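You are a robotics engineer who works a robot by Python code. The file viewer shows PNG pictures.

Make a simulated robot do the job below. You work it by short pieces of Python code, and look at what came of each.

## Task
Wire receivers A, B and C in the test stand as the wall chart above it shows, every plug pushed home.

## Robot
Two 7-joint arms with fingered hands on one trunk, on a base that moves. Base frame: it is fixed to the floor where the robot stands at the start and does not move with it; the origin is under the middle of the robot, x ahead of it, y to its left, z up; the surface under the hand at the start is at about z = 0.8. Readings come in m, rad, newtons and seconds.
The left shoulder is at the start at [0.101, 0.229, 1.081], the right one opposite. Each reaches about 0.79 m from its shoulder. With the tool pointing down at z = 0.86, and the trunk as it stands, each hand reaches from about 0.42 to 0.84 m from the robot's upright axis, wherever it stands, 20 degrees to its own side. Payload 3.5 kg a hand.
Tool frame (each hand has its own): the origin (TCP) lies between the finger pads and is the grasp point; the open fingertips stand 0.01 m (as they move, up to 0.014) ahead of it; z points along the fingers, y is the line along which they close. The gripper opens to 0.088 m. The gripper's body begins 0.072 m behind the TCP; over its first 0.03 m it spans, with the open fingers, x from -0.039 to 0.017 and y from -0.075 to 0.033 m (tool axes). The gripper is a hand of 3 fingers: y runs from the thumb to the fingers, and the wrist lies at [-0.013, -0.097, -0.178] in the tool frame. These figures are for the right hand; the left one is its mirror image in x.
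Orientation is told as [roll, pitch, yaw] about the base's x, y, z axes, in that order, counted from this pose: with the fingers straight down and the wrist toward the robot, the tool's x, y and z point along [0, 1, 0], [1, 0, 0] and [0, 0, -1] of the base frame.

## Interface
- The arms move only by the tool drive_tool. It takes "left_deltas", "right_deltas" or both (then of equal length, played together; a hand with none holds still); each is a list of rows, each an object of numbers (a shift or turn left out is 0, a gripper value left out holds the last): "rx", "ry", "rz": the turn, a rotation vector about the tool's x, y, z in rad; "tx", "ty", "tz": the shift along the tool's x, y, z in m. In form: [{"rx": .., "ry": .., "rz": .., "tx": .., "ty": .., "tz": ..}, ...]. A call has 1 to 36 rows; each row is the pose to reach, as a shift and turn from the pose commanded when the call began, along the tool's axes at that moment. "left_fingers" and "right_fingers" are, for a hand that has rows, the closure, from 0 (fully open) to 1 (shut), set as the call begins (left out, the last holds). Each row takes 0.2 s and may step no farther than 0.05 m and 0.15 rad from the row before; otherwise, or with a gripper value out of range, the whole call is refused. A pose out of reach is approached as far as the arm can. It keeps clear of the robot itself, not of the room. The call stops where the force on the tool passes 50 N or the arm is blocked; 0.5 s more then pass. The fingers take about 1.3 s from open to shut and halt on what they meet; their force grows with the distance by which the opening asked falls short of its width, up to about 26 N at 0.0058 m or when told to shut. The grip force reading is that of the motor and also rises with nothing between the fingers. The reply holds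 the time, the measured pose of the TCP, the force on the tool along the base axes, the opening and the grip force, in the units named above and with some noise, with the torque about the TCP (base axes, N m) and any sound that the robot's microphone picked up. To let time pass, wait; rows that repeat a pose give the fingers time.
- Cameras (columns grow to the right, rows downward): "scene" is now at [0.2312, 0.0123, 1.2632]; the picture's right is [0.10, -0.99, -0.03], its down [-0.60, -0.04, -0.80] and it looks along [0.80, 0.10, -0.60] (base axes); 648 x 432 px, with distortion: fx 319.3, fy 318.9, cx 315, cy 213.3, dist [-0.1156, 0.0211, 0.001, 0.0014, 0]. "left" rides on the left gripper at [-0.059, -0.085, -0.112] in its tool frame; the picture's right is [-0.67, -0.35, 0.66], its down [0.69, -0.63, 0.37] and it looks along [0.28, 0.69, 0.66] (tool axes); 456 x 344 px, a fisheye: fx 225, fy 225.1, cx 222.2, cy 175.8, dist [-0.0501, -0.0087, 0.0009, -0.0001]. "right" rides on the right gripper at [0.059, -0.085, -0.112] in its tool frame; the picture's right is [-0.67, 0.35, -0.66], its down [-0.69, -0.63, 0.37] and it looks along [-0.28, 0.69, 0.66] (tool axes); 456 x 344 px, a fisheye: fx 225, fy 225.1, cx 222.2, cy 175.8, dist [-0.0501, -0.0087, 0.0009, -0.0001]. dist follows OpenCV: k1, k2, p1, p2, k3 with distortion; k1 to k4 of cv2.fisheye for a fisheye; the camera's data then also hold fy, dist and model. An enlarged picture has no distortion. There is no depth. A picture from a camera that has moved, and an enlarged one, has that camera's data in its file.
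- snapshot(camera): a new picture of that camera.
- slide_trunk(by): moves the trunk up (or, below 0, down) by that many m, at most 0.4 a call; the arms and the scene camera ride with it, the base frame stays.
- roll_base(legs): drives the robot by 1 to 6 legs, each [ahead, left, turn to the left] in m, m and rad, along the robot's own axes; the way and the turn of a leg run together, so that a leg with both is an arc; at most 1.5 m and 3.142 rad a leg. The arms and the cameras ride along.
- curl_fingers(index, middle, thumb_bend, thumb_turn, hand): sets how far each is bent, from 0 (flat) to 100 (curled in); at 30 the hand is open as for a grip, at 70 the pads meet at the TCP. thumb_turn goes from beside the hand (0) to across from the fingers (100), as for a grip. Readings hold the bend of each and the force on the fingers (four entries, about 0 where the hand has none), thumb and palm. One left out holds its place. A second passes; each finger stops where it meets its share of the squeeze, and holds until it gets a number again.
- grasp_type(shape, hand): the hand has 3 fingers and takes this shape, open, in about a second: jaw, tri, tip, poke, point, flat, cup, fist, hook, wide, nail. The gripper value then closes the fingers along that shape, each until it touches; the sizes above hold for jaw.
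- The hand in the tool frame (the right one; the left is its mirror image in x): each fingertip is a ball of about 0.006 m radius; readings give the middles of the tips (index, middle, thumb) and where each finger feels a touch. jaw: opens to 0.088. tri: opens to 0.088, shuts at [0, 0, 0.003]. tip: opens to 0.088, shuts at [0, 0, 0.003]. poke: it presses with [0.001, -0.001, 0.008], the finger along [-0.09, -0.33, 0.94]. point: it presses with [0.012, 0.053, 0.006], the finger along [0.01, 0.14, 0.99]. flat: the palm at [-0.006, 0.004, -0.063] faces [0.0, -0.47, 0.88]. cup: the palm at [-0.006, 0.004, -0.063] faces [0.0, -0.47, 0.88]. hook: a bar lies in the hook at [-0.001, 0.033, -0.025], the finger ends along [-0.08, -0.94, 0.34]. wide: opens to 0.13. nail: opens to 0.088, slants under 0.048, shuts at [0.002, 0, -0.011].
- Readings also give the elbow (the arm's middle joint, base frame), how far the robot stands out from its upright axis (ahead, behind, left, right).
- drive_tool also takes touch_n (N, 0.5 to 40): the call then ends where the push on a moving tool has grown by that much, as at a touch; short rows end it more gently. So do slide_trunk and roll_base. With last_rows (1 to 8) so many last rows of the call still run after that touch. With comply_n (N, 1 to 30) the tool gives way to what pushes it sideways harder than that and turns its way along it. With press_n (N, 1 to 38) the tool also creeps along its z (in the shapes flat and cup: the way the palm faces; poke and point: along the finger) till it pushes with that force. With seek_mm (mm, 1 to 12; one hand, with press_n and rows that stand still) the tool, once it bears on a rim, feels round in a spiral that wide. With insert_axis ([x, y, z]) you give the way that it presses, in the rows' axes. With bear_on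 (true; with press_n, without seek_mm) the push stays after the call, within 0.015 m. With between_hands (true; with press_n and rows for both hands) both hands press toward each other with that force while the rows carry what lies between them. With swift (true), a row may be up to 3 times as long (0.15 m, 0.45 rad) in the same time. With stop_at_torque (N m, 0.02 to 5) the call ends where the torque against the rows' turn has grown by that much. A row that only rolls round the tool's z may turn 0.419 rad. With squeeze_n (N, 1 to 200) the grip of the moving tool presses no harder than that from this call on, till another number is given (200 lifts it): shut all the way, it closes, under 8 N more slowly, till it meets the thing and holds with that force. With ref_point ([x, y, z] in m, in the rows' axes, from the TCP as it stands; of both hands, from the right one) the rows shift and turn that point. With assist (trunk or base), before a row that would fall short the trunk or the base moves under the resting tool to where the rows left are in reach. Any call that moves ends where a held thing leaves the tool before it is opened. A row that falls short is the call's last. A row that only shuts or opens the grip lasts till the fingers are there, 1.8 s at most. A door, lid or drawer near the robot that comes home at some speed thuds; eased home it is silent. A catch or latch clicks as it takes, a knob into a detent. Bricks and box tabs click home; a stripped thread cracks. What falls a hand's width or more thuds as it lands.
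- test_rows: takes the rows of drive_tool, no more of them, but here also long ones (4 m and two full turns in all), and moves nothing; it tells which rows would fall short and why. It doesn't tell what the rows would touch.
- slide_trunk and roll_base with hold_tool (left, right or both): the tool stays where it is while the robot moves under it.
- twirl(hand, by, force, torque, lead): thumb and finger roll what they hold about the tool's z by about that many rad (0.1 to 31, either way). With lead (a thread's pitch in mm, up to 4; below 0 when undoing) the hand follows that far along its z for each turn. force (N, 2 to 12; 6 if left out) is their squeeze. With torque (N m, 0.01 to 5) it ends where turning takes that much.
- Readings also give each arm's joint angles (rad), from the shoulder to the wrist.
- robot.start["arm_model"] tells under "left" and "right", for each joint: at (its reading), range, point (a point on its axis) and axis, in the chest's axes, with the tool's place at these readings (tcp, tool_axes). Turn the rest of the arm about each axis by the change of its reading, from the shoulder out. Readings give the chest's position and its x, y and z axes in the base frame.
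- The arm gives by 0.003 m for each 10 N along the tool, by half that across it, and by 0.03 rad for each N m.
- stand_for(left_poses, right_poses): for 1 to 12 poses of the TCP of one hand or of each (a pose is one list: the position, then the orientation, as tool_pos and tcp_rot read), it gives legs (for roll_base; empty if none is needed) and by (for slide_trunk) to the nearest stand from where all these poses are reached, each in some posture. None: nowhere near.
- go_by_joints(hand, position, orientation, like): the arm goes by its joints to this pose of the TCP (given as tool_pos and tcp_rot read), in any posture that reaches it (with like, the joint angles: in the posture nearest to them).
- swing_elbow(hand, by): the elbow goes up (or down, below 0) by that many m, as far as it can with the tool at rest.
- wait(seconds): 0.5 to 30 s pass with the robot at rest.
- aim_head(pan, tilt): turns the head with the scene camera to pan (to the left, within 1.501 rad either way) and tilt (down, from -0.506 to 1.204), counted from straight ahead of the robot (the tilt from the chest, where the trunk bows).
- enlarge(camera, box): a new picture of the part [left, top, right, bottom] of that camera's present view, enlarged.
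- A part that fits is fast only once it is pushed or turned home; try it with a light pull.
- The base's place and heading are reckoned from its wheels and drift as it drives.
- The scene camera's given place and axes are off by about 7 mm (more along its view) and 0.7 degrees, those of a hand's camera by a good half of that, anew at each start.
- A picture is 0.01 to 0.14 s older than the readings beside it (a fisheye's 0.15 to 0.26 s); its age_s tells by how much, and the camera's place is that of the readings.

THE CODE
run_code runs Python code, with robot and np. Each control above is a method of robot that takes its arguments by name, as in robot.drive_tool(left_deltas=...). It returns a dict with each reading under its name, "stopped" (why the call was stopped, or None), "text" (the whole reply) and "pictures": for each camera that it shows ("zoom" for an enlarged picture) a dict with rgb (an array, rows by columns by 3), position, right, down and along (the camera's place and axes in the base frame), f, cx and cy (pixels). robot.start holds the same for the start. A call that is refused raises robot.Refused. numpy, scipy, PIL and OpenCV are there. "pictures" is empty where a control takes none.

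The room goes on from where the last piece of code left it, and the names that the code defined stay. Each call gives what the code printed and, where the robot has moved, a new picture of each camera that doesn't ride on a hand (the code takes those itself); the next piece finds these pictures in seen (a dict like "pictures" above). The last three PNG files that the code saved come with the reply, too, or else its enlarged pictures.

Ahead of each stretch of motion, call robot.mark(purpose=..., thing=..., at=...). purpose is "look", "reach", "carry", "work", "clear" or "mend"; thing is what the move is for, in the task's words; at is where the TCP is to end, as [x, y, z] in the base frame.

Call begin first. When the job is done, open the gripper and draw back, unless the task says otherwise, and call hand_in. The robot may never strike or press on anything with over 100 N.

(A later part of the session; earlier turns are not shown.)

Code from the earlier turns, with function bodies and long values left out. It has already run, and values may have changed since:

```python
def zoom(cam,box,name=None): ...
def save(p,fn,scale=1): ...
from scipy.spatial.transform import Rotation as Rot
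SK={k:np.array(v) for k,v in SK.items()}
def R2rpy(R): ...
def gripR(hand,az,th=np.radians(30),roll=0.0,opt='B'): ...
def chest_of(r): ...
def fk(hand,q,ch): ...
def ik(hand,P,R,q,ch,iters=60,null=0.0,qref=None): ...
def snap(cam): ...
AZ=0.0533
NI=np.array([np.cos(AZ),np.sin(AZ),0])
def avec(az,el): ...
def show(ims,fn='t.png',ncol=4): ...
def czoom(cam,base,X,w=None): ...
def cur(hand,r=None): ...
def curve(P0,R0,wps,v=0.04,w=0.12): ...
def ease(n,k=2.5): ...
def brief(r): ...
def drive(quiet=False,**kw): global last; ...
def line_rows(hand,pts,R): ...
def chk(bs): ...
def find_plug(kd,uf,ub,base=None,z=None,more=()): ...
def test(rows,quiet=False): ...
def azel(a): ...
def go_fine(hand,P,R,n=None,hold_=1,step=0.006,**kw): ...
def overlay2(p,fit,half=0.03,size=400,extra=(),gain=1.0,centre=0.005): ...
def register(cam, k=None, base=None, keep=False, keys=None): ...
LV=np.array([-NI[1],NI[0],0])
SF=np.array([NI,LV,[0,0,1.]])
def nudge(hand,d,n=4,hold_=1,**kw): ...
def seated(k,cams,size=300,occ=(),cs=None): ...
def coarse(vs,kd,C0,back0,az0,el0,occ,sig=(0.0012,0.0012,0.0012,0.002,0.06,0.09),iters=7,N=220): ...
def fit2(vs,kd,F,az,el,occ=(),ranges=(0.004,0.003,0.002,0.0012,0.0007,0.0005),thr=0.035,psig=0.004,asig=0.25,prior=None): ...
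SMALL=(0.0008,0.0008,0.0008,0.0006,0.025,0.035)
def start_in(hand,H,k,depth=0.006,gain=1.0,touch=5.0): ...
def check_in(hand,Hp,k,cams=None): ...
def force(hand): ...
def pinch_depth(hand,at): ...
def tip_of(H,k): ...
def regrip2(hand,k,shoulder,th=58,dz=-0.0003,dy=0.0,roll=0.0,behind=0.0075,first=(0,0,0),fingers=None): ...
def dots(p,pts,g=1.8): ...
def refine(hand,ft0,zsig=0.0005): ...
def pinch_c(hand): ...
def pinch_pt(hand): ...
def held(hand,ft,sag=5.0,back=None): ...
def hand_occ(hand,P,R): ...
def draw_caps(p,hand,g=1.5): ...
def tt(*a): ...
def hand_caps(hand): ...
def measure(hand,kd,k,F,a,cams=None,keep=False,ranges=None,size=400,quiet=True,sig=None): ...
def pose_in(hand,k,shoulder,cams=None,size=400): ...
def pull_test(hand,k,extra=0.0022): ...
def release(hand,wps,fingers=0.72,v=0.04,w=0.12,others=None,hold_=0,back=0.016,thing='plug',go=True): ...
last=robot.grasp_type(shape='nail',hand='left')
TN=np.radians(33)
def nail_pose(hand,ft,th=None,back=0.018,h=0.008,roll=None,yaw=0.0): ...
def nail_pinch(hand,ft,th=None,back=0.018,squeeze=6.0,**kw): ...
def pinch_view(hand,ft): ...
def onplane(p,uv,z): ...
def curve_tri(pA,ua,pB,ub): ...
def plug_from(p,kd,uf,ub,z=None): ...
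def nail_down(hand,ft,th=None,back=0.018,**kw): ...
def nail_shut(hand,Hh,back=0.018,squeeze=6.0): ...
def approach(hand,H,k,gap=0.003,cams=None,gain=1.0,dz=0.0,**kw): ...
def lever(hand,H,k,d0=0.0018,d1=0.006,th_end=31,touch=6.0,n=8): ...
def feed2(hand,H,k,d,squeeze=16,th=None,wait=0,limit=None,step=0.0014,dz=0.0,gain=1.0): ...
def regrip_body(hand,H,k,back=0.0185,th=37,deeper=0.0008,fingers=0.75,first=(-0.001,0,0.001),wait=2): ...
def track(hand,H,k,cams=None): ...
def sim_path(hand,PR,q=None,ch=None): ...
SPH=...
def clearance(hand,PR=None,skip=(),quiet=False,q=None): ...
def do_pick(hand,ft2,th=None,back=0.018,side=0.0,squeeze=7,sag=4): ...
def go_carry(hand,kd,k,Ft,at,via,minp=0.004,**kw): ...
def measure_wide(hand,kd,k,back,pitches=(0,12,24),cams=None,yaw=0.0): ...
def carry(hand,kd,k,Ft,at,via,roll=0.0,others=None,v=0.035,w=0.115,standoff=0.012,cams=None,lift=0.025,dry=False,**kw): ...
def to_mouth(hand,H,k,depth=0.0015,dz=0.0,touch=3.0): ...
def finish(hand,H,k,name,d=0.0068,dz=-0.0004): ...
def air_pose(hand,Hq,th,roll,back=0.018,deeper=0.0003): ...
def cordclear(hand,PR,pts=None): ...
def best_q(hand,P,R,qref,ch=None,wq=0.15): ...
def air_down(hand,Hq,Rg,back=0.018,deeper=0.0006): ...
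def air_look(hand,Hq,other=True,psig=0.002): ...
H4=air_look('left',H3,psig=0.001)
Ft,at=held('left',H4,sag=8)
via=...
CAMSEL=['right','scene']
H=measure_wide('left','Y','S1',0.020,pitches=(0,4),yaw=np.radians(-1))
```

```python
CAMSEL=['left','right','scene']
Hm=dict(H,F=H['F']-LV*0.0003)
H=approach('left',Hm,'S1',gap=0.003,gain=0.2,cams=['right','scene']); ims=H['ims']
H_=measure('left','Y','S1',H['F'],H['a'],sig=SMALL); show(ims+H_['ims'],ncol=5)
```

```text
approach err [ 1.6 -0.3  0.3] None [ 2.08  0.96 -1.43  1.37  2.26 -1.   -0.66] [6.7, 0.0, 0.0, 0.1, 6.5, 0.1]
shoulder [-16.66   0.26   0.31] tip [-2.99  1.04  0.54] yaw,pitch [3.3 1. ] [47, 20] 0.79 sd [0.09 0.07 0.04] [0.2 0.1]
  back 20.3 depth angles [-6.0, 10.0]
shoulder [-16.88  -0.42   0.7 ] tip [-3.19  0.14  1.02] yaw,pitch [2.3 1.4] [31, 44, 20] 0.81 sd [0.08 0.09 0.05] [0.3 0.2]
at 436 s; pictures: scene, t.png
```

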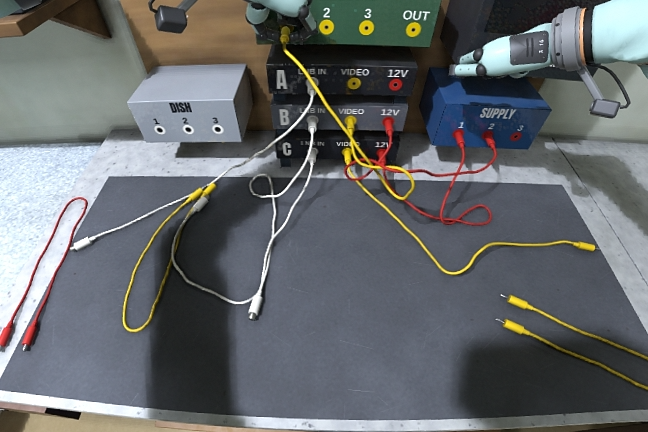

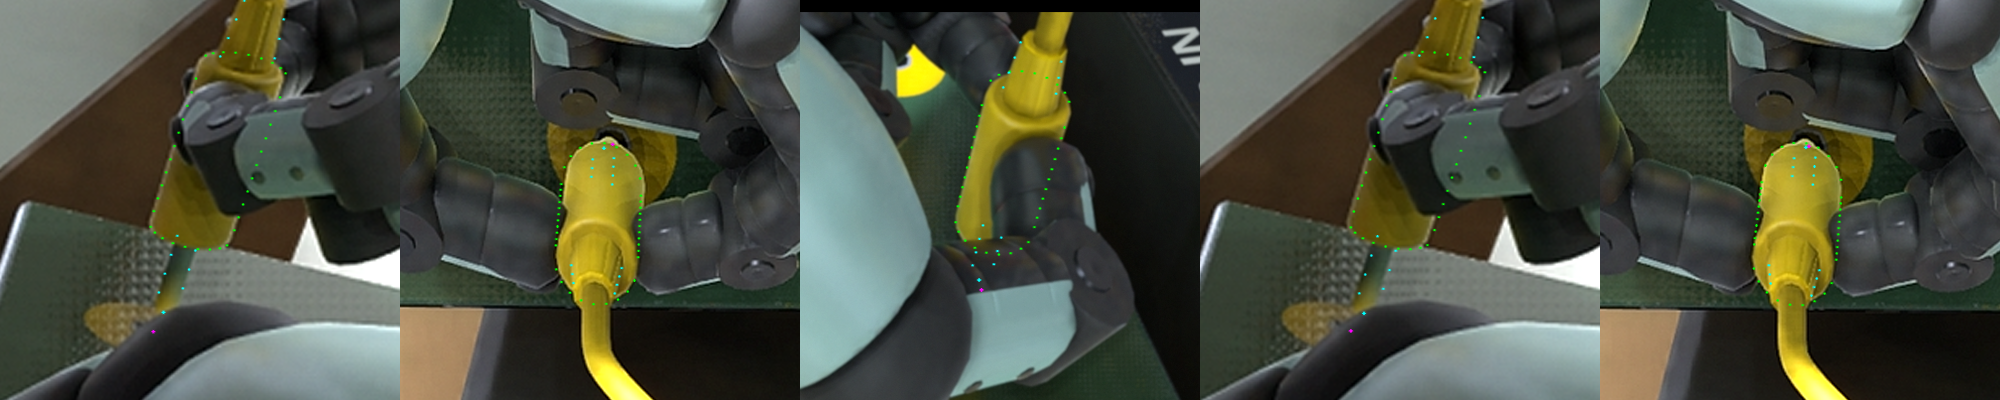

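```python
Hm=dict(H_,F=(H['F']+H_['F'])/2+[0,0,0.0002]+LV*0.0002,a=avec(AZ+np.radians(1.5),np.radians(1.2)),az=AZ+np.radians(1.5),el=np.radians(1.2))
Hp=start_in('left',Hm,'S1',depth=0.006)
H=check_in('left',Hp,'S1'); print(pinch_depth('left',cur('left')[1].T@H['a']),(H['F']-pinch_pt('left'))@H['a']); show(H['ims'])
```

```text
start_in moved [ 6.6  0.9 -0.8] wanted [ 9.1  0.4 -0.3] None F [-3.7 -0.  -1.3] [7.8, 0.1, 0.0, 0.1, 7.2, 0.0] None
shoulder [-10.12   0.13   0.14] tip [3.54 1.05 0.11] yaw,pitch [ 3.9 -0.1] [26, 43, 24] 0.83 sd [0.08 0.06 0.04] [0.2 0.1]
[-24.0, 3.0] 0.020590616595808922
at 438 s; pictures: scene, t.png
```

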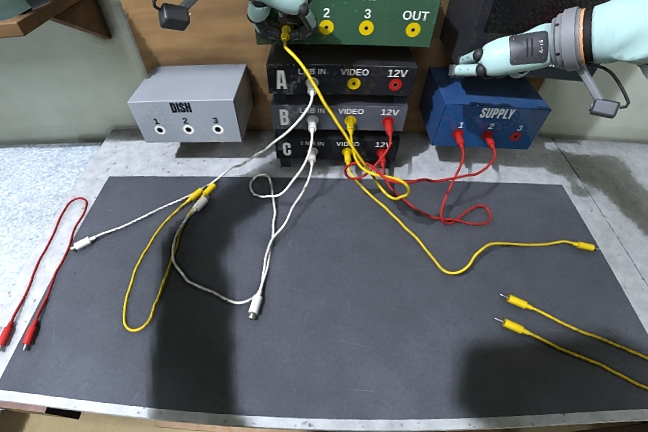

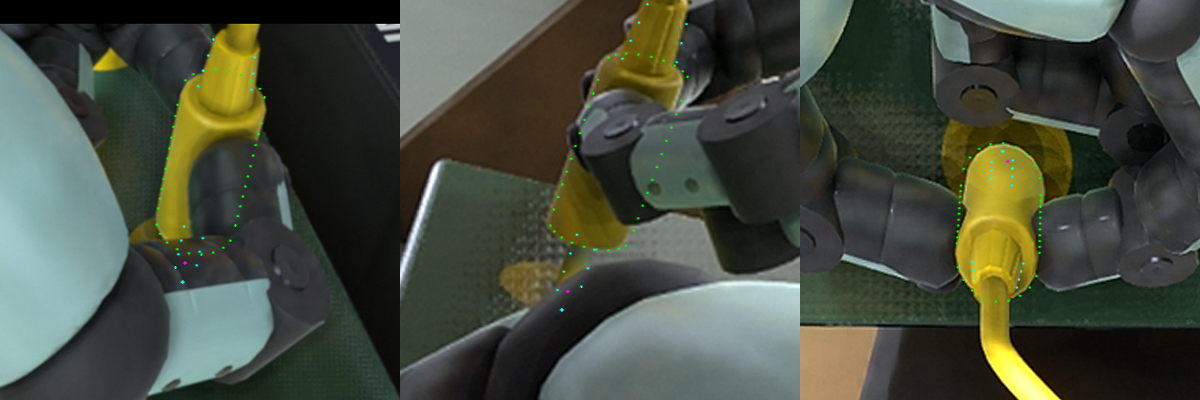

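```python
H=feed2('left',H,'S1',0.007,squeeze=17,wait=1,gain=0.7); print(last.get('left_touch'),last['left_fingertips']); show(H['ims'])
```

```text
feed: lat [ 1.3 -0.2] moved [ 5.5 -0.7 -0.1] None F [-9.  -0.1 -1.1] [16.5, 0.0, 0.0, 0.1, 16.9, 0.0]  None
shoulder [-6.49 -1.23 -0.34] tip [ 7.2  -0.66 -0.05] yaw,pitch [2.4 1.2] [31, 42, 21] 0.83 sd [0.09 0.06 0.04] [0.2 0.1]
  pinch 18.7 behind shoulder; depth angles [15.0, -1.0]
[[-0.0025, 0.0047, -0.0087], None, [-0.0033, -0.0077, -0.011]] [[-0.0034, 0.007, -0.01], [0.0068, -0.0016, -0.0498], [-0.0036, -0.0114, -0.0111]]
at 440 s; pictures: scene, t.png
```

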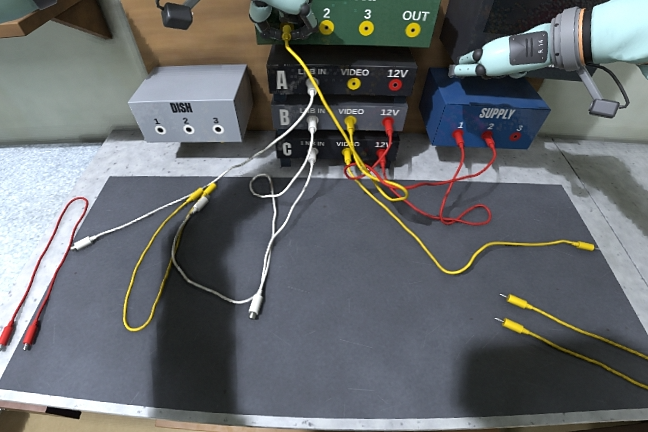

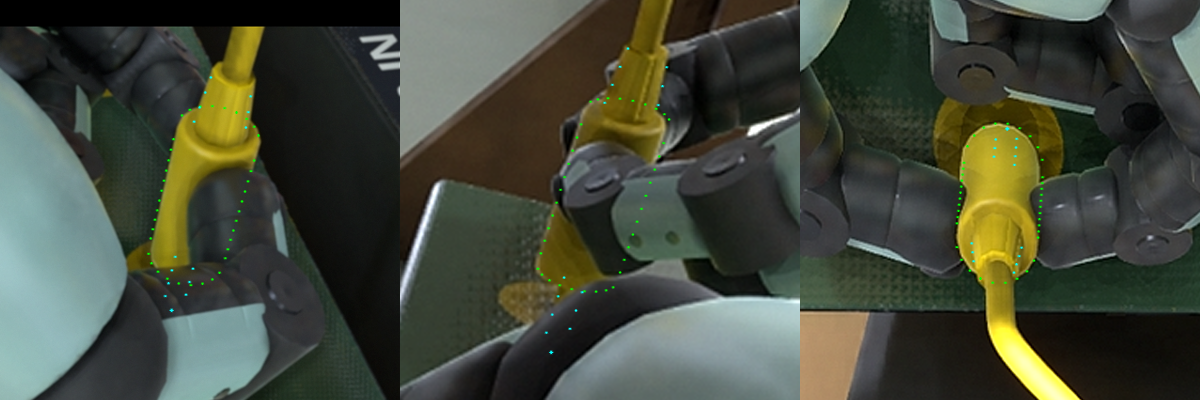

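```python
H=finish('left',H,'S1','Y2b',d=0.0095,dz=-0.0003)
```

```text
feed: lat [2.  0.7] moved [ 7.8 -0.3  0.2] None F [-16.5  -2.7  -2.5] [26.2, 0.0, 0.0, 0.0, 23.8, 0.0] SNAP snap
shoulder [ 0.14 -0.71 -0.04] tip [13.84 -0.55 -0.1 ] yaw,pitch [ 0.7 -0.2] [29, 36, 19] 0.86 sd [0.09 0.07 0.05] [0.2 0.2]
  pinch 17.5 behind shoulder; depth angles [8.0, -5.0]
pull: pre 4.7 cmd 8.5 moved [-3.3  2.  -1.6] F [ 2.9  1.3 -1. ] [20.8, 0.0, 0.1, 0.0, 22.1, 0.1] None
shoulder [ 0.   -0.81 -0.31] tip [13.7  -0.75 -0.3 ] yaw,pitch [0.2 0. ] [28, 33, 23] 0.73 sd [0.1  0.07 0.06] [0.2 0.2]
  pinch 19.7 behind shoulder; depth angles [10.0, 33.0]
at 443 s; pictures: scene, t.png
```

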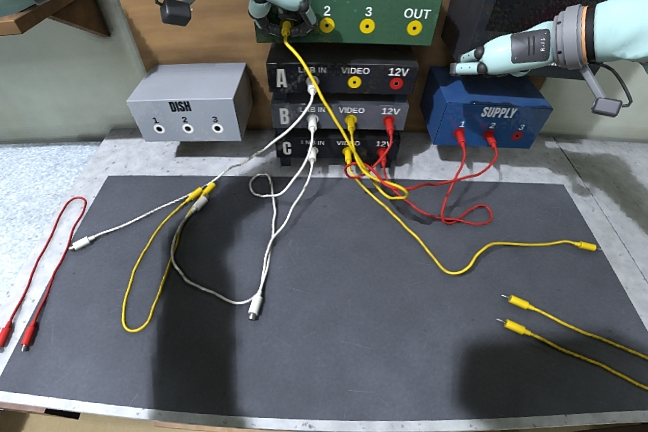

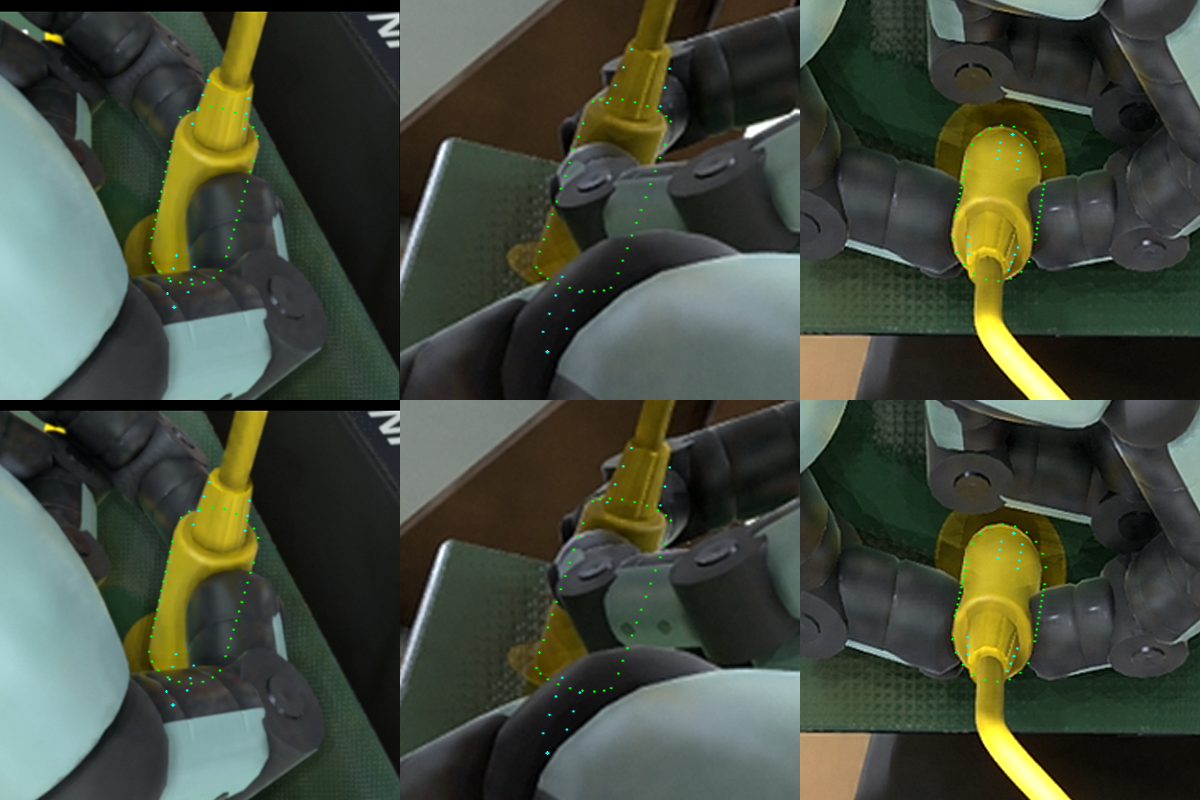

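```python
cs=[register(c,'BR') for c in ('right','scene')]; ims=[]
for k in ('BR','BV','P2','P1','CR','CV'): ims+=seated(k,None,cs=cs)
show(ims,ncol=6)
b=snap('scene'); p1=zoom('scene',[0,150,270,390]); save(p1,'a.png',1.6); print(last['head pan, tilt'])
```

```text
BR shoulder [-1.13  0.06 -0.19] tip [ 8.35 -0.17  0.29] yaw,pitch [-1.4  2.9] [46, 41] 0.91 sd [0.11 0.06 0.07] [0.2 0.2]
BV shoulder [-0.48  0.44 -0.2 ] tip [13.22  0.38 -0.13] yaw,pitch [-0.2  0.3] [50, 39] 0.96 sd [0.13 0.08 0.07] [0.3 0.2]
P2 shoulder [-0.32  0.01 -0.13] tip [ 9.17 -0.17  0.01] yaw,pitch [-1.1  0.8] [44, 42] 1.0 sd [0.16 0.07 0.11] [0.2 0.3]
P1 shoulder [-0.78  0.24 -0.3 ] tip [ 8.69 -0.09  0.33] yaw,pitch [-2.   3.8] [46, 42] 1.0 sd [0.12 0.05 0.09] [0.1 0.3]
CR shoulder [-0.49  0.57 -0.19] tip [8.99 0.45 0.51] yaw,pitch [-0.7  4.2] [48, 36] 0.96 sd [0.12 0.06 0.09] [0.2 0.3]
CV shoulder [-0.69  0.32  0.06] tip [13.    0.45  0.3 ] yaw,pitch [0.6 1. ] [50, 37] 0.91 sd [0.12 0.08 0.09] [0.2 0.3]
[0.04, 0.641]
at 443 s; pictures: t.png, a.png
```

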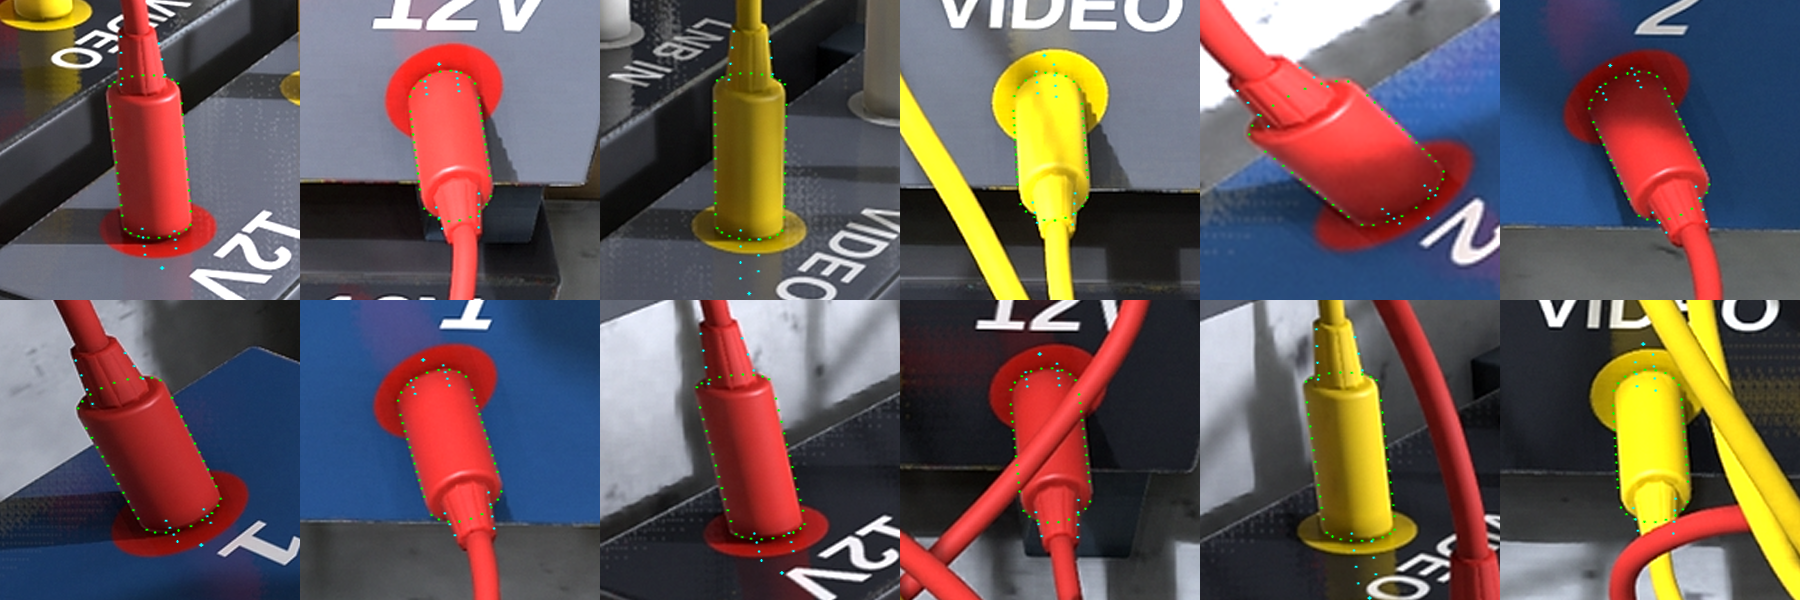

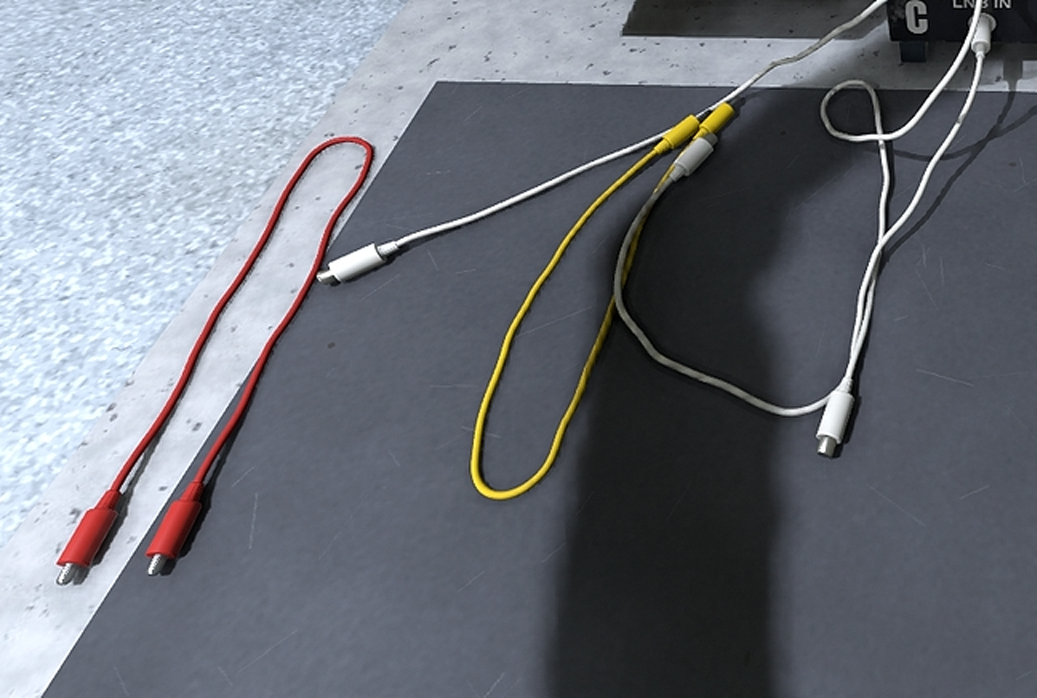

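```python
r1=find_plug('R',(26,345),(33,328),b); print(r1['az'])
Pg,Rg=nail_pose('left',r1); lw=np.cross([0,0,1.],r1['a']); Pp=Pg+lw*0.002+[0,0,0.022]
for nm,azs in (('cw',(-20,-95,-160)),('ccw',(20,95,175))):
    wps=[(np.array([0.745,0.33,1.08]),gripR('left',np.radians(azs[0]),TN)),(np.array([0.58,0.50,0.97]),gripR('left',np.radians(azs[1]),TN)),(Pp+[0.005,-0.012,0.035],gripR('left',np.radians(azs[2]),TN)),(Pp,Rg)]
    rows=release('left',wps,w=0.135,hold_=2); print(nm,len(rows['left_deltas'])); print(robot.test_rows(**rows)['text'][:500]); clearance('left',skip=('S1',))
show([r1['im']])
```

```text
R F [0.4618 0.6392 0.8062] az -170.0 [55] 1.0
-2.967443917339564
cw 29
left hand would fall short: row 10, 11, 12, 13, 14, 15, 16, 17, 18, 19, 20, 21, 22, 23, 24, 25, 26, 27, 28, 29 (row 10: joint 5 at its end (1 is at the shoulder); short by 0.005 m and 0.017 rad; another posture of the arm reaches the last pose; with assist the robot looks for a place from which the rows are in reach)
left fingertips at the last pose, as now bent (base frame): [[0.479, 0.647, 0.828], [0.494, 0.639, 0.867], [0.482, 0.63, 0.83]]
left clear {'table': (0.026, 24, 8), 'panel': (0.022, 0, 8), 'plug': (0.087, 0, (7, 'AL'))} ik err 220.7 q end [ 1.61  1.58 -1.73  2.09  2.51 -2.49 -2.95]
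ccw 31
left hand would fall short: row 28 (row 28: joint 3, 4 at its end (1 is at the shoulder); short by 0.012 m and 5.411 rad; another posture of the arm reaches the last pose; with assist the robot looks for a place from which the rows are in reach)
left fingertips at the last pose, as now bent (base frame): [[0.479, 0.647, 0.828], [0.494, 0.639, 0.867], [0.482, 0.63, 0.83]]
left clear {'table': (0.026, 26, 8), 'panel': (0.022, 0, 8), 'plug': (0.087, 0, (7, 'AL'))} ik err 0.2 q end [ 2.2   1.43 -2.49  2.07  2.32 -1.99  3.  ]
at 443 s; pictures: scene, t.png
```

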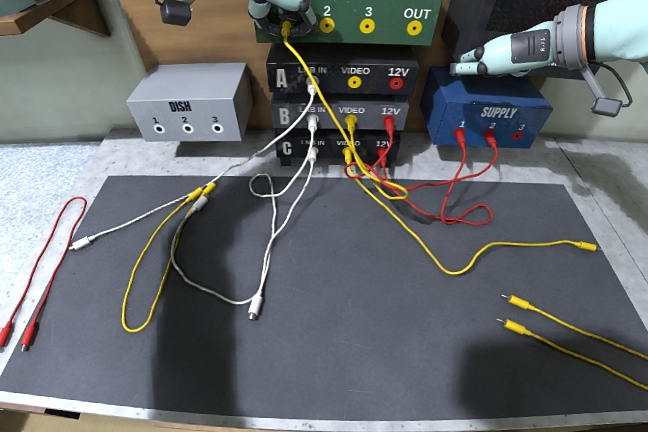

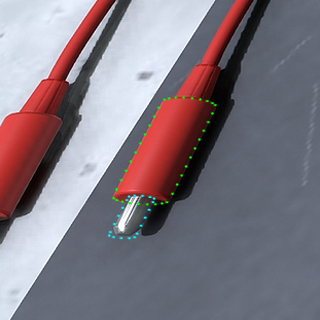

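```python
ch=chest_of(last); q0=np.array(last['left_joint angles'])
Pa,Ra=np.array([0.72,0.345,1.085]),gripR('left',np.radians(0),np.radians(40))
qa,e,_=ik('left',Pa,Ra,q0,ch,60,null=0.002)
Pb_=Pp+[0.0,-0.005,0.06]
qb,el_=best_q('left',Pb_,Rg,np.array([2.0,1.2,-2.2,1.9,-2.0,2.0,-1.5]),ch); print(qa,qb,el_)
def joint_sweep(hand,qa,qb,ch,n=21):
    m=np.array([1 if hand=='right' else -1,1,1.]); out=[]
    for f in np.linspace(0,1,n):
        p,R,Jp,_=fk(hand,qa+(qb-qa)*f,ch); S=np.array([p+R@(m*np.array(c)) for c,r in SPH]+[Jp[3]]); rr=np.array([r for c,r in SPH]+[0.06])
        out.append(np.r_[f,p,(S[:,2]-rr).min(),((S-SK['BV'])@NI+rr).max(),S[:,1].min(),S[:,1].max()])
    return np.array(out)
print(np.round(joint_sweep('left',qa,qb,ch,11),3))
```

```text
[ 2.1221  1.383  -1.4348  1.9167  2.1482 -0.8667 -0.5989] [ 2.1995  1.5995 -2.241   2.1309 -2.4209  2.4566 -1.7866] [0.3726 0.6971 1.1745]
[[ 0.     0.72   0.345  1.085  1.089 -0.125  0.315  0.657]
 [ 0.1    0.77   0.354  1.114  1.095 -0.079  0.325  0.661]
 [ 0.2    0.783  0.347  1.146  1.09  -0.064  0.322  0.665]
 [ 0.3    0.76   0.324  1.159  1.093 -0.082  0.306  0.669]
 [ 0.4    0.711  0.301  1.136  1.082 -0.112  0.294  0.674]
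 [ 0.5    0.65   0.299  1.08   1.025 -0.121  0.305  0.678]
 [ 0.6    0.591  0.33   1.006  0.963 -0.139  0.346  0.682]
 [ 0.7    0.543  0.395  0.938  0.912 -0.161  0.396  0.686]
 [ 0.8    0.509  0.48   0.893  0.878 -0.182  0.467  0.69 ]
 [ 0.9    0.487  0.565  0.877  0.874 -0.197  0.521  0.693]
 [ 1.     0.472  0.635  0.881  0.886 -0.207  0.549  0.697]]
at 443 s; pictures: none, as the robot has not moved
```

```python
HB=dict(F=SK['BR']-NI*0.0011+[0,0,-0.0002],a=avec(AZ-0.024,0.05),az=AZ-0.024,el=0.05,kd='R')
Rb=gripR('right',AZ,np.radians(35),np.radians(2)); Pb=HB['F']-HB['a']*0.019-Rb@np.array([0.0022,-0.0005,-0.011]); Pbp=Pb-Rb[:,2]*0.02
Pa,Ra=np.array([0.68,0.36,1.075]),gripR('left',np.radians(-5),np.radians(40))
rows=release('left',[(Pa,Ra)],hold_=2,others={'right':[(np.array([0.795,0.095,0.975]),Rb),(Pbp,Rb)]}); ok=test(rows); clearance('left',skip=('S1',)); clearance('right',skip=('BR',))
if ok:
    robot.mark(purpose='reach',thing='red plug in receiver B 12V',at=Pbp.tolist())
    r=drive(**rows,left_fingers=0.73,right_fingers=0.74); print(r['right_fingertips'])
    H2=air_look('right',HB,other=False,psig=0.001); show(H2['ims']+seated('S1',['left','scene']))
```

```text
{'left_deltas': 11, 'right_deltas': 11} every row is in reach
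left clear {'table': (0.279, 6, 8), 'panel': (0.02, 0, 8), 'plug': (0.086, 0, (7, 'AL'))} ik err 0.0 q end [ 2.01  1.51 -1.31  2.05  2.23 -0.89 -0.7 ]
right clear {'table': (0.132, 6, 8), 'panel': (0.024, 6, 8), 'plug': (0.028, 6, (7, 'BV'))} ik err 0.0 q end [ 1.41  0.94 -0.85  1.53 -1.92  1.06  1.89]
t=446.3 stopped=None
 L P[0.6773, 0.3594, 1.0729] rot[0.697, 0.003, -1.655] F[-0.5, -0.8, 0.3] w=0.0244 g=0.0 q[2.1, 1.52, -1.38, 2.06, 2.24, -0.88, -0.7] el[0.39, 0.68, 1.18]
 R P[0.8333, 0.1239, 0.9295] rot[-0.61, -0.034, 1.622] F[-0.1, 0.5, 0.7] w=0.0236 g=0.0 q[1.42, 0.95, -0.83, 1.55, -1.93, 1.09, 1.9] el[0.55, -0.18, 1.02]
 left_mean force: [-0.13, -0.21, -0.1] | right_mean force: [0.1, -0.1, 0.07] | left joints allow a turn about the tool's z of: [4.014, -0.349] | right joints allow a turn about the tool's z of: [0.873, -4.363]
[[0.0019, 0.0169, -0.0108], [-0.0071, -0.0035, -0.0403], [0.0031, -0.0192, -0.0107]]
plug moved [1.2 0.  0.6] back 31.4 deep -17.3 lat -0.6 [2.8 2.1] [32] 1.0
S1 shoulder [-5.12  0.52  0.17] tip [ 8.56  1.21 -0.06] yaw,pitch [ 2.9 -1. ] [3, 32] 0.6 sd [0.42 0.1  0.19] [0.3 0.4]
at 446 s; pictures: scene, t.png
```

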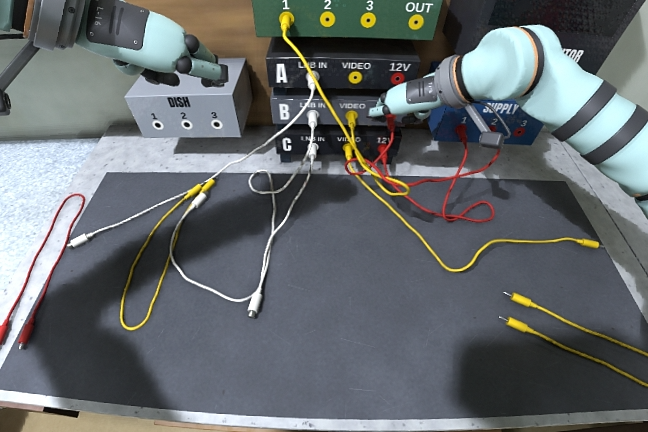

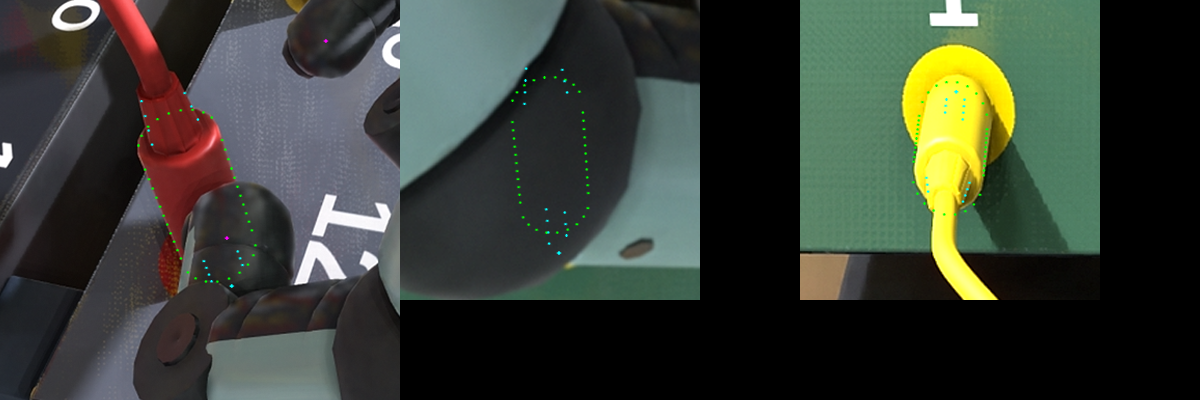

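```python
P0,R0=cur('right'); c=pinch_c('right'); Pg_=H2['F']-H2['a']*0.019-R0@c
fn,_=curve(P0,R0,[(Pg_,R0)]); Ps,Rs=fn(ease(5,1.6)[0])
r=drive(quiet=True,right_deltas=line_rows('right',list(Ps)+[Ps[-1]]*2,R0)); print(np.round(SF@(cur('right')[0]-Pg_)*1e3,1),r['right_finger forces'])
H3=air_look('right',H2,other=False,psig=0.001); H3s=track('right',HB,'BR',cams=['right','scene']); show(H3['ims']+H3s['ims'])
```

```text
[-0.8  0.6 -2.4] [0.1, 0.1, 0.0, 0.0, 0.1, 0.1]
plug moved [-1.2  0.8 -0.5] back 18.7 deep 1.8 lat -0.6 [2.1 2.6] [48] 0.9
shoulder [-1.01  0.4  -0.66] tip [ 8.49  0.31 -0.29] yaw,pitch [-0.6  2.2] [46, 39] 0.93 sd [0.15 0.07 0.07] [0.2 0.2]
  pinch: back 18.7 left 0.3 above -1.3 None
at 448 s; pictures: scene, t.png
```

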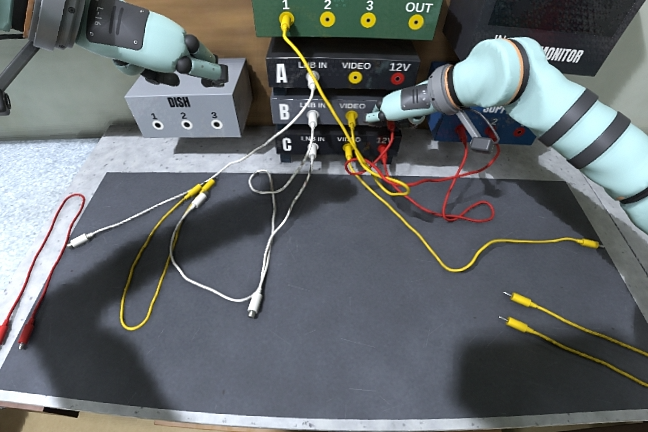

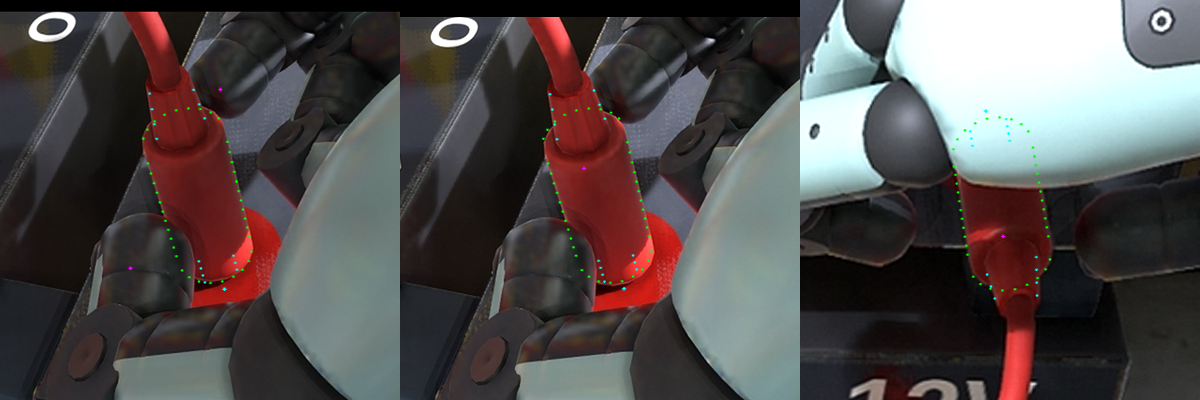

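```python
P1,R1=cur('right'); robot.mark(purpose='work',thing='press the plug home in receiver B 12V',at=(P1+NI*0.001).tolist())
up=np.array([0,0,0.001]); pts=[P1+up]*4+[P1+up*(1+0.25*i)+NI*0.0013*(i+1) for i in range(5)]
r=drive(quiet=True,right_deltas=line_rows('right',pts+[pts[-1]]*2,R1),right_fingers=1.0,squeeze_n=20,touch_n=14)
print(np.round(SF@(cur('right')[0]-P1)*1e3,1),r['stopped'],np.round(force('right'),1),r['right_finger forces'],r.get('heard'))
H=pose_in('right','BR',-0.0005,cams=['right','scene']); show(H['ims'])
```

```text
[3.1 1.9 2.6] None [-8.9  0.5 -0. ] [17.7, 0.0, 0.0, 0.0, 18.5, 0.1] None
shoulder [-0.23  0.39  1.64] tip [ 9.26 -0.12  1.43] yaw,pitch [-3.1 -1.3] [30, 20] 0.92 sd [0.17 0.11 0.1 ] [0.3 0.3]
  pinch 17.2 behind shoulder; depth angles [32.0, 8.0]
at 450 s; pictures: scene, t.png
```

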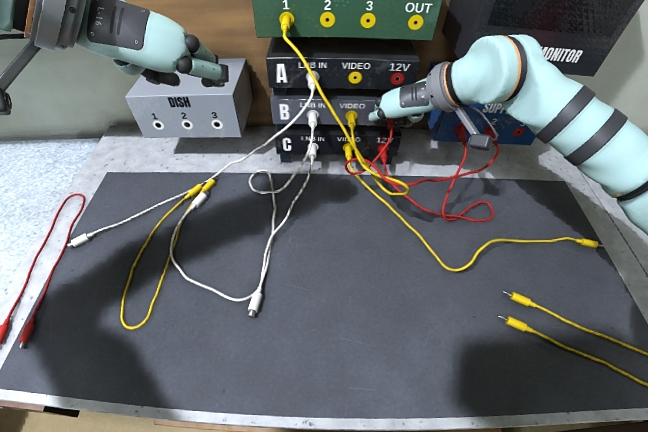

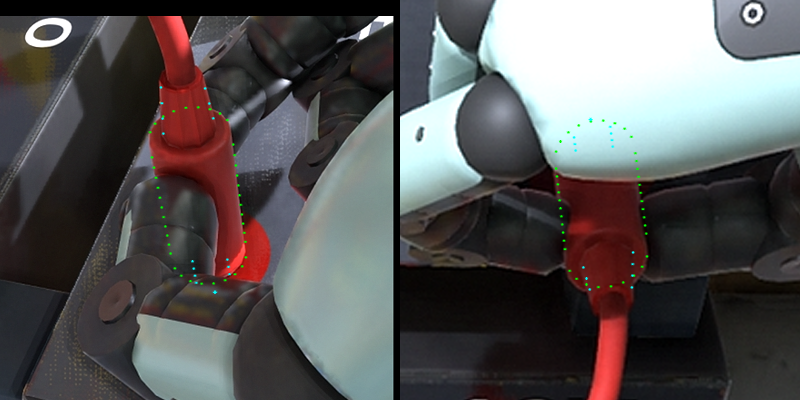

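```python
nudge('right',[0.0025,-0.001,-0.0012],n=2,hold_=2,squeeze_n=24,right_fingers=1.0)
H=pose_in('right','BR',-0.0005,cams=['right','scene']); ims=H['ims']
Pw,Rw=np.array([0.825,-0.055,1.005]),gripR('right',AZ+np.radians(7),np.radians(50))
rows=release('right',[(np.array([0.80,0.06,0.975]),gripR('right',AZ,np.radians(42))),(Pw,Rw)],hold_=2); ok=test(rows); clearance('right',skip=('BR',))
if ok and force('right')[0]<-10:
    robot.mark(purpose='clear',thing='red plug in receiver B 12V',at=Pw.tolist())
    r=drive(**rows,right_fingers=0.74); ims+=seated('BR',['right','scene'])+seated('S1',['right','scene'])
show(ims,ncol=6)
```

```text
moved [ 1.  -0.8 -1.1] | None | F [-14.4   1.9   0.4] [22.6, 0.0, 0.1, 0.1, 22.3, 0.0] [[0.0036, 0.0069, -0.0108], [-0.0069, -0.0019, -0.0493], [0.004, -0.011, -0.0124]] []
shoulder [-0.34  1.27  1.05] tip [9.15 1.33 0.78] yaw,pitch [ 0.4 -1.7] [28, 29] 0.93 sd [0.18 0.07 0.1 ] [0.2 0.3]
  pinch 16.7 behind shoulder; depth angles [3.0, 0.0]
{'right_deltas': 12} every row is in reach
right clear {'table': (0.126, 0, 8), 'panel': (0.019, 0, 8), 'plug': (0.023, 0, (7, 'BV'))} ik err 0.0 q end [ 1.18  1.34 -0.55  1.54 -1.45  1.12  1.19]
t=454.2 stopped=None
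 L P[0.6794, 0.3587, 1.0719] rot[0.696, 0.001, -1.657] F[0.6, 0.1, -0.6] w=0.0244 g=0.0 q[2.1, 1.52, -1.38, 2.06, 2.24, -0.88, -0.7] el[0.4, 0.68, 1.18]
 R P[0.8241, -0.0557, 1.0034] rot[-0.875, -0.004, 1.748] F[-0.1, 0.3, 0.6] w=0.0237 g=0.0 q[1.15, 1.35, -0.5, 1.57, -1.46, 1.12, 1.2] el[0.46, -0.28, 1.04]
 left_mean force: [-0.07, 0.44, -0.06] | right_mean force: [0.01, -0.03, 0.15] | right joints allow a turn about the tool's z of: [0.698, -3.491]
BR shoulder [-0.14 -0.03  0.1 ] tip [ 9.35 -0.25  0.18] yaw,pitch [-1.3  0.5] [48, 37] 0.84 sd [0.12 0.09 0.07] [0.3 0.2]
S1 shoulder [ 0.07  0.73 -0.53] tip [13.76  1.09 -0.23] yaw,pitch [1.5 1.2] [50, 30] 0.89 sd [0.21 0.09 0.09] [0.3 0.3]
at 454 s; pictures: scene
```

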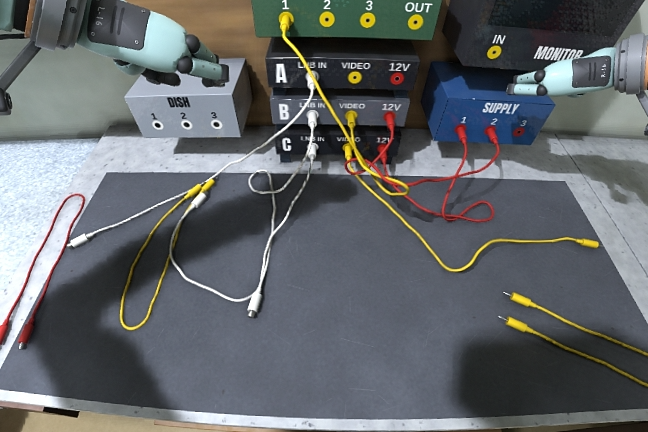

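```python
ch=chest_of(last); qa=np.array(last['left_joint angles'])
Pb_=Pp+[0.0,0,0.035]
qb,el_=best_q('left',Pb_,Rg,np.array([2.1,1.4,-2.2,2.0,-2.2,2.3,-1.7]),ch); print(qb,el_); sw=joint_sweep('left',qa,qb,ch,11); print(np.round(sw,3))
if sw[:,5].max()<-0.06 and sw[:,4].min()>0.84:
    robot.mark(purpose='reach',thing='red plug for receiver A 12V',at=Pp.tolist())
    last=robot.go_by_joints(hand='left',position=Pb_.tolist(),orientation=R2rpy(Rg).tolist(),like=qb.tolist()); brief(last)
    if not last['stopped']:
        r=go_fine('left',Pp,Rg,n=4,hold_=2,quiet=True); ft2,ims=refine('left',r1,0.0004); show(ims)
```

```text
[ 2.1006  1.5959 -2.1885  2.1206 -2.4169  2.3977 -1.7345] [0.3775 0.7003 1.1583]
[[ 0.     0.676  0.358  1.076  1.08  -0.166  0.331  0.682]
 [ 0.1    0.732  0.368  1.101  1.085 -0.113  0.34   0.683]
 [ 0.2    0.753  0.362  1.133  1.078 -0.092  0.337  0.685]
 [ 0.3    0.738  0.34   1.147  1.079 -0.103  0.321  0.687]
 [ 0.4    0.695  0.315  1.128  1.074 -0.131  0.307  0.689]
 [ 0.5    0.639  0.307  1.074  1.018 -0.135  0.312  0.691]
 [ 0.6    0.582  0.332  0.999  0.953 -0.15   0.349  0.692]
 [ 0.7    0.535  0.392  0.926  0.898 -0.169  0.396  0.694]
 [ 0.8    0.502  0.476  0.875  0.859 -0.187  0.465  0.696]
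 [ 0.9    0.483  0.565  0.854  0.85  -0.199  0.524  0.698]
 [ 1.     0.472  0.64   0.856  0.861 -0.207  0.554  0.7  ]]
t=458.8 stopped=None
 L P[0.4721, 0.64, 0.8569] rot[0.578, -0.035, 1.745] F[0.1, -0.5, -0.3] w=0.0244 g=0.1 q[2.13, 1.6, -2.22, 2.13, -2.41, 2.4, -1.73] el[0.37, 0.7, 1.16]
 R P[0.824, -0.0558, 1.0044] rot[-0.875, -0.004, 1.746] F[-0.7, 0.2, -0.7] w=0.0237 g=0.2 q[1.15, 1.35, -0.51, 1.57, -1.47, 1.12, 1.2] el[0.46, -0.28, 1.04]
hand cam: dF [ 4.3 -1.3  1.4] daz -0.4 [57] 0.91
at 460 s; pictures: scene, t.png
```

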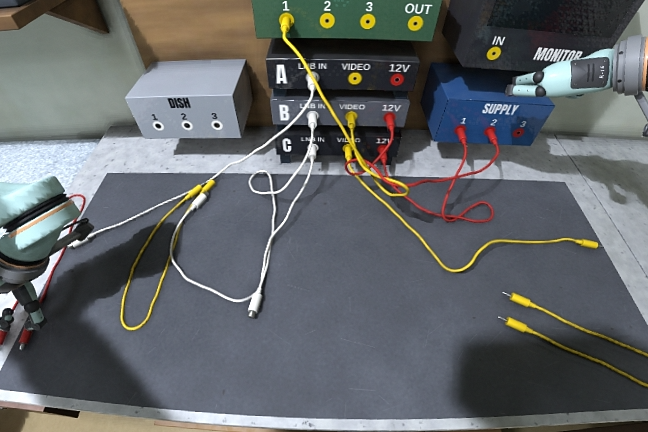

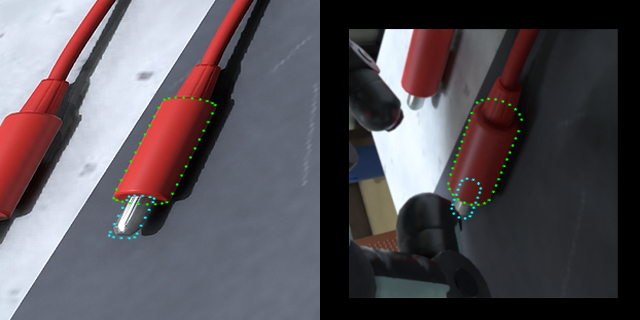

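```python
ft2['F'][2]=0.8066
Ft,at,ims=do_pick('left',ft2,back=0.019,side=0.001,squeeze=8,sag=6); show(ims)
```

```text
down touch z err -1.0 [0.1, 0.1, 0.0, 0.0, 2.4, 0.1] [None, None, [-0.0054, -0.014, -0.0047]]
plug: back 20.2 left -2.9 daz 1.1 [54] 0.98 ez -1.0
shut None [-0.5  3.1 -0.3] [[-0.003, 0.0079, -0.011], [0.0071, -0.003, -0.0443], [-0.0017, -0.0134, -0.0117]] [7.1, 0.0, 0.0, 0.1, 4.9, 0.0] [[-0.003, 0.0041, -0.0078], None, [-0.0017, -0.0074, -0.0096]] centre z 0.8067
pinch 21.6 mm behind the shoulder, tilt 27
at 464 s; pictures: scene, t.png
```

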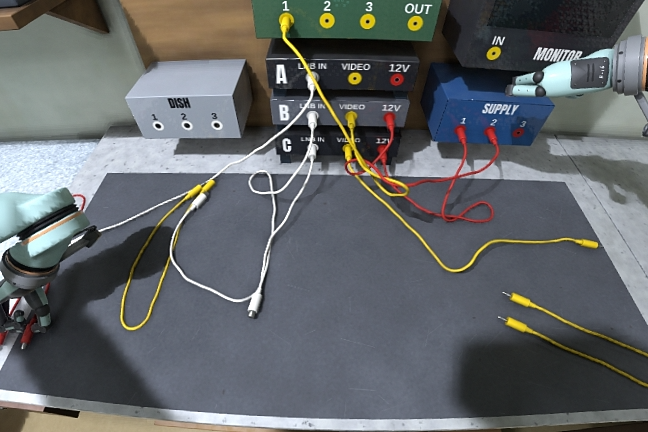

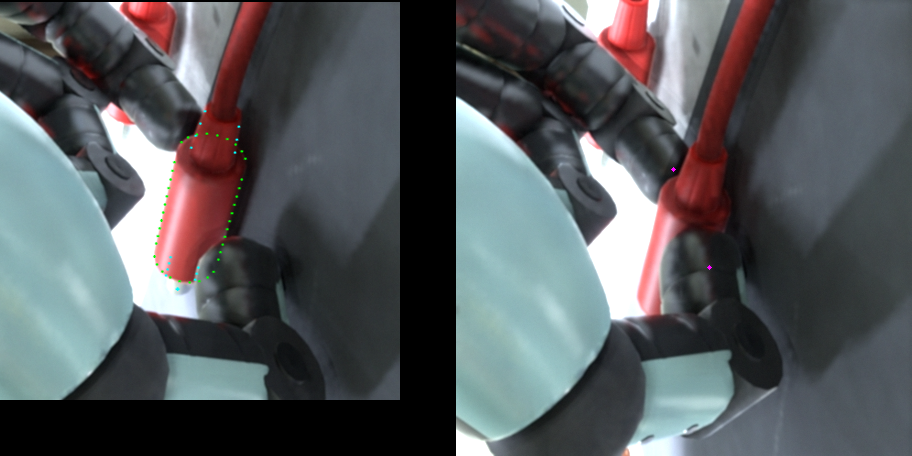

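```python
def lift_check(hand,at,thing,h=0.025):
    P0,R0=cur(hand); robot.mark(purpose='carry',thing=thing,at=(P0+[0,0,h]).tolist())
    r=drive(quiet=True,**{hand+'_deltas':line_rows(hand,[P0+[0,0,z*h] for z in (0.16,0.45,0.78,1.0,1.0)],R0)})
    print(r['stopped'],r[hand+'_fingertips'],r[hand+'_finger forces'],r.get(hand+'_touch'),pinch_depth(hand,at))
lift_check('left',at,'red plug for receiver A 12V')
P,R=cur('left'); v=snap('left'); p=czoom('left',v,pinch_pt('left'),45); a0=R@(Rot.from_rotvec([0,0,0]).as_matrix()@at)
F,a=coarse([p],'R',pinch_pt('left'),0.021,azel(a0)[0],0.0,hand_occ('left',P,R),sig=(0.0005,0.0005,0.0005,0.002,0.03,0.08)); Hh=fit2([p],'R',F,*azel(a),occ=hand_occ('left',P,R),ranges=(0.001,0.0006),psig=0.0007,asig=0.04)
print('back',(Hh['F']-pinch_pt('left'))@Hh['a'],R.T@Hh['a'],Hh['n']); show([overlay2(p,Hh,size=420,centre=0.012,gain=1.4)])
```

```text
None [[-0.0026, 0.0087, -0.01], [0.0071, -0.0023, -0.0457], [-0.0017, -0.0134, -0.0117]] [2.7, 0.0, 0.1, 0.0, 2.6, 0.0] [[-0.0032, 0.0037, -0.0097], None, [-0.0027, -0.0076, -0.0104]] [6.0, 16.0]
back 0.019941062350530215 [ 0.7167 -0.0071  0.6974] [14]
at 465 s; pictures: scene, t.png
```

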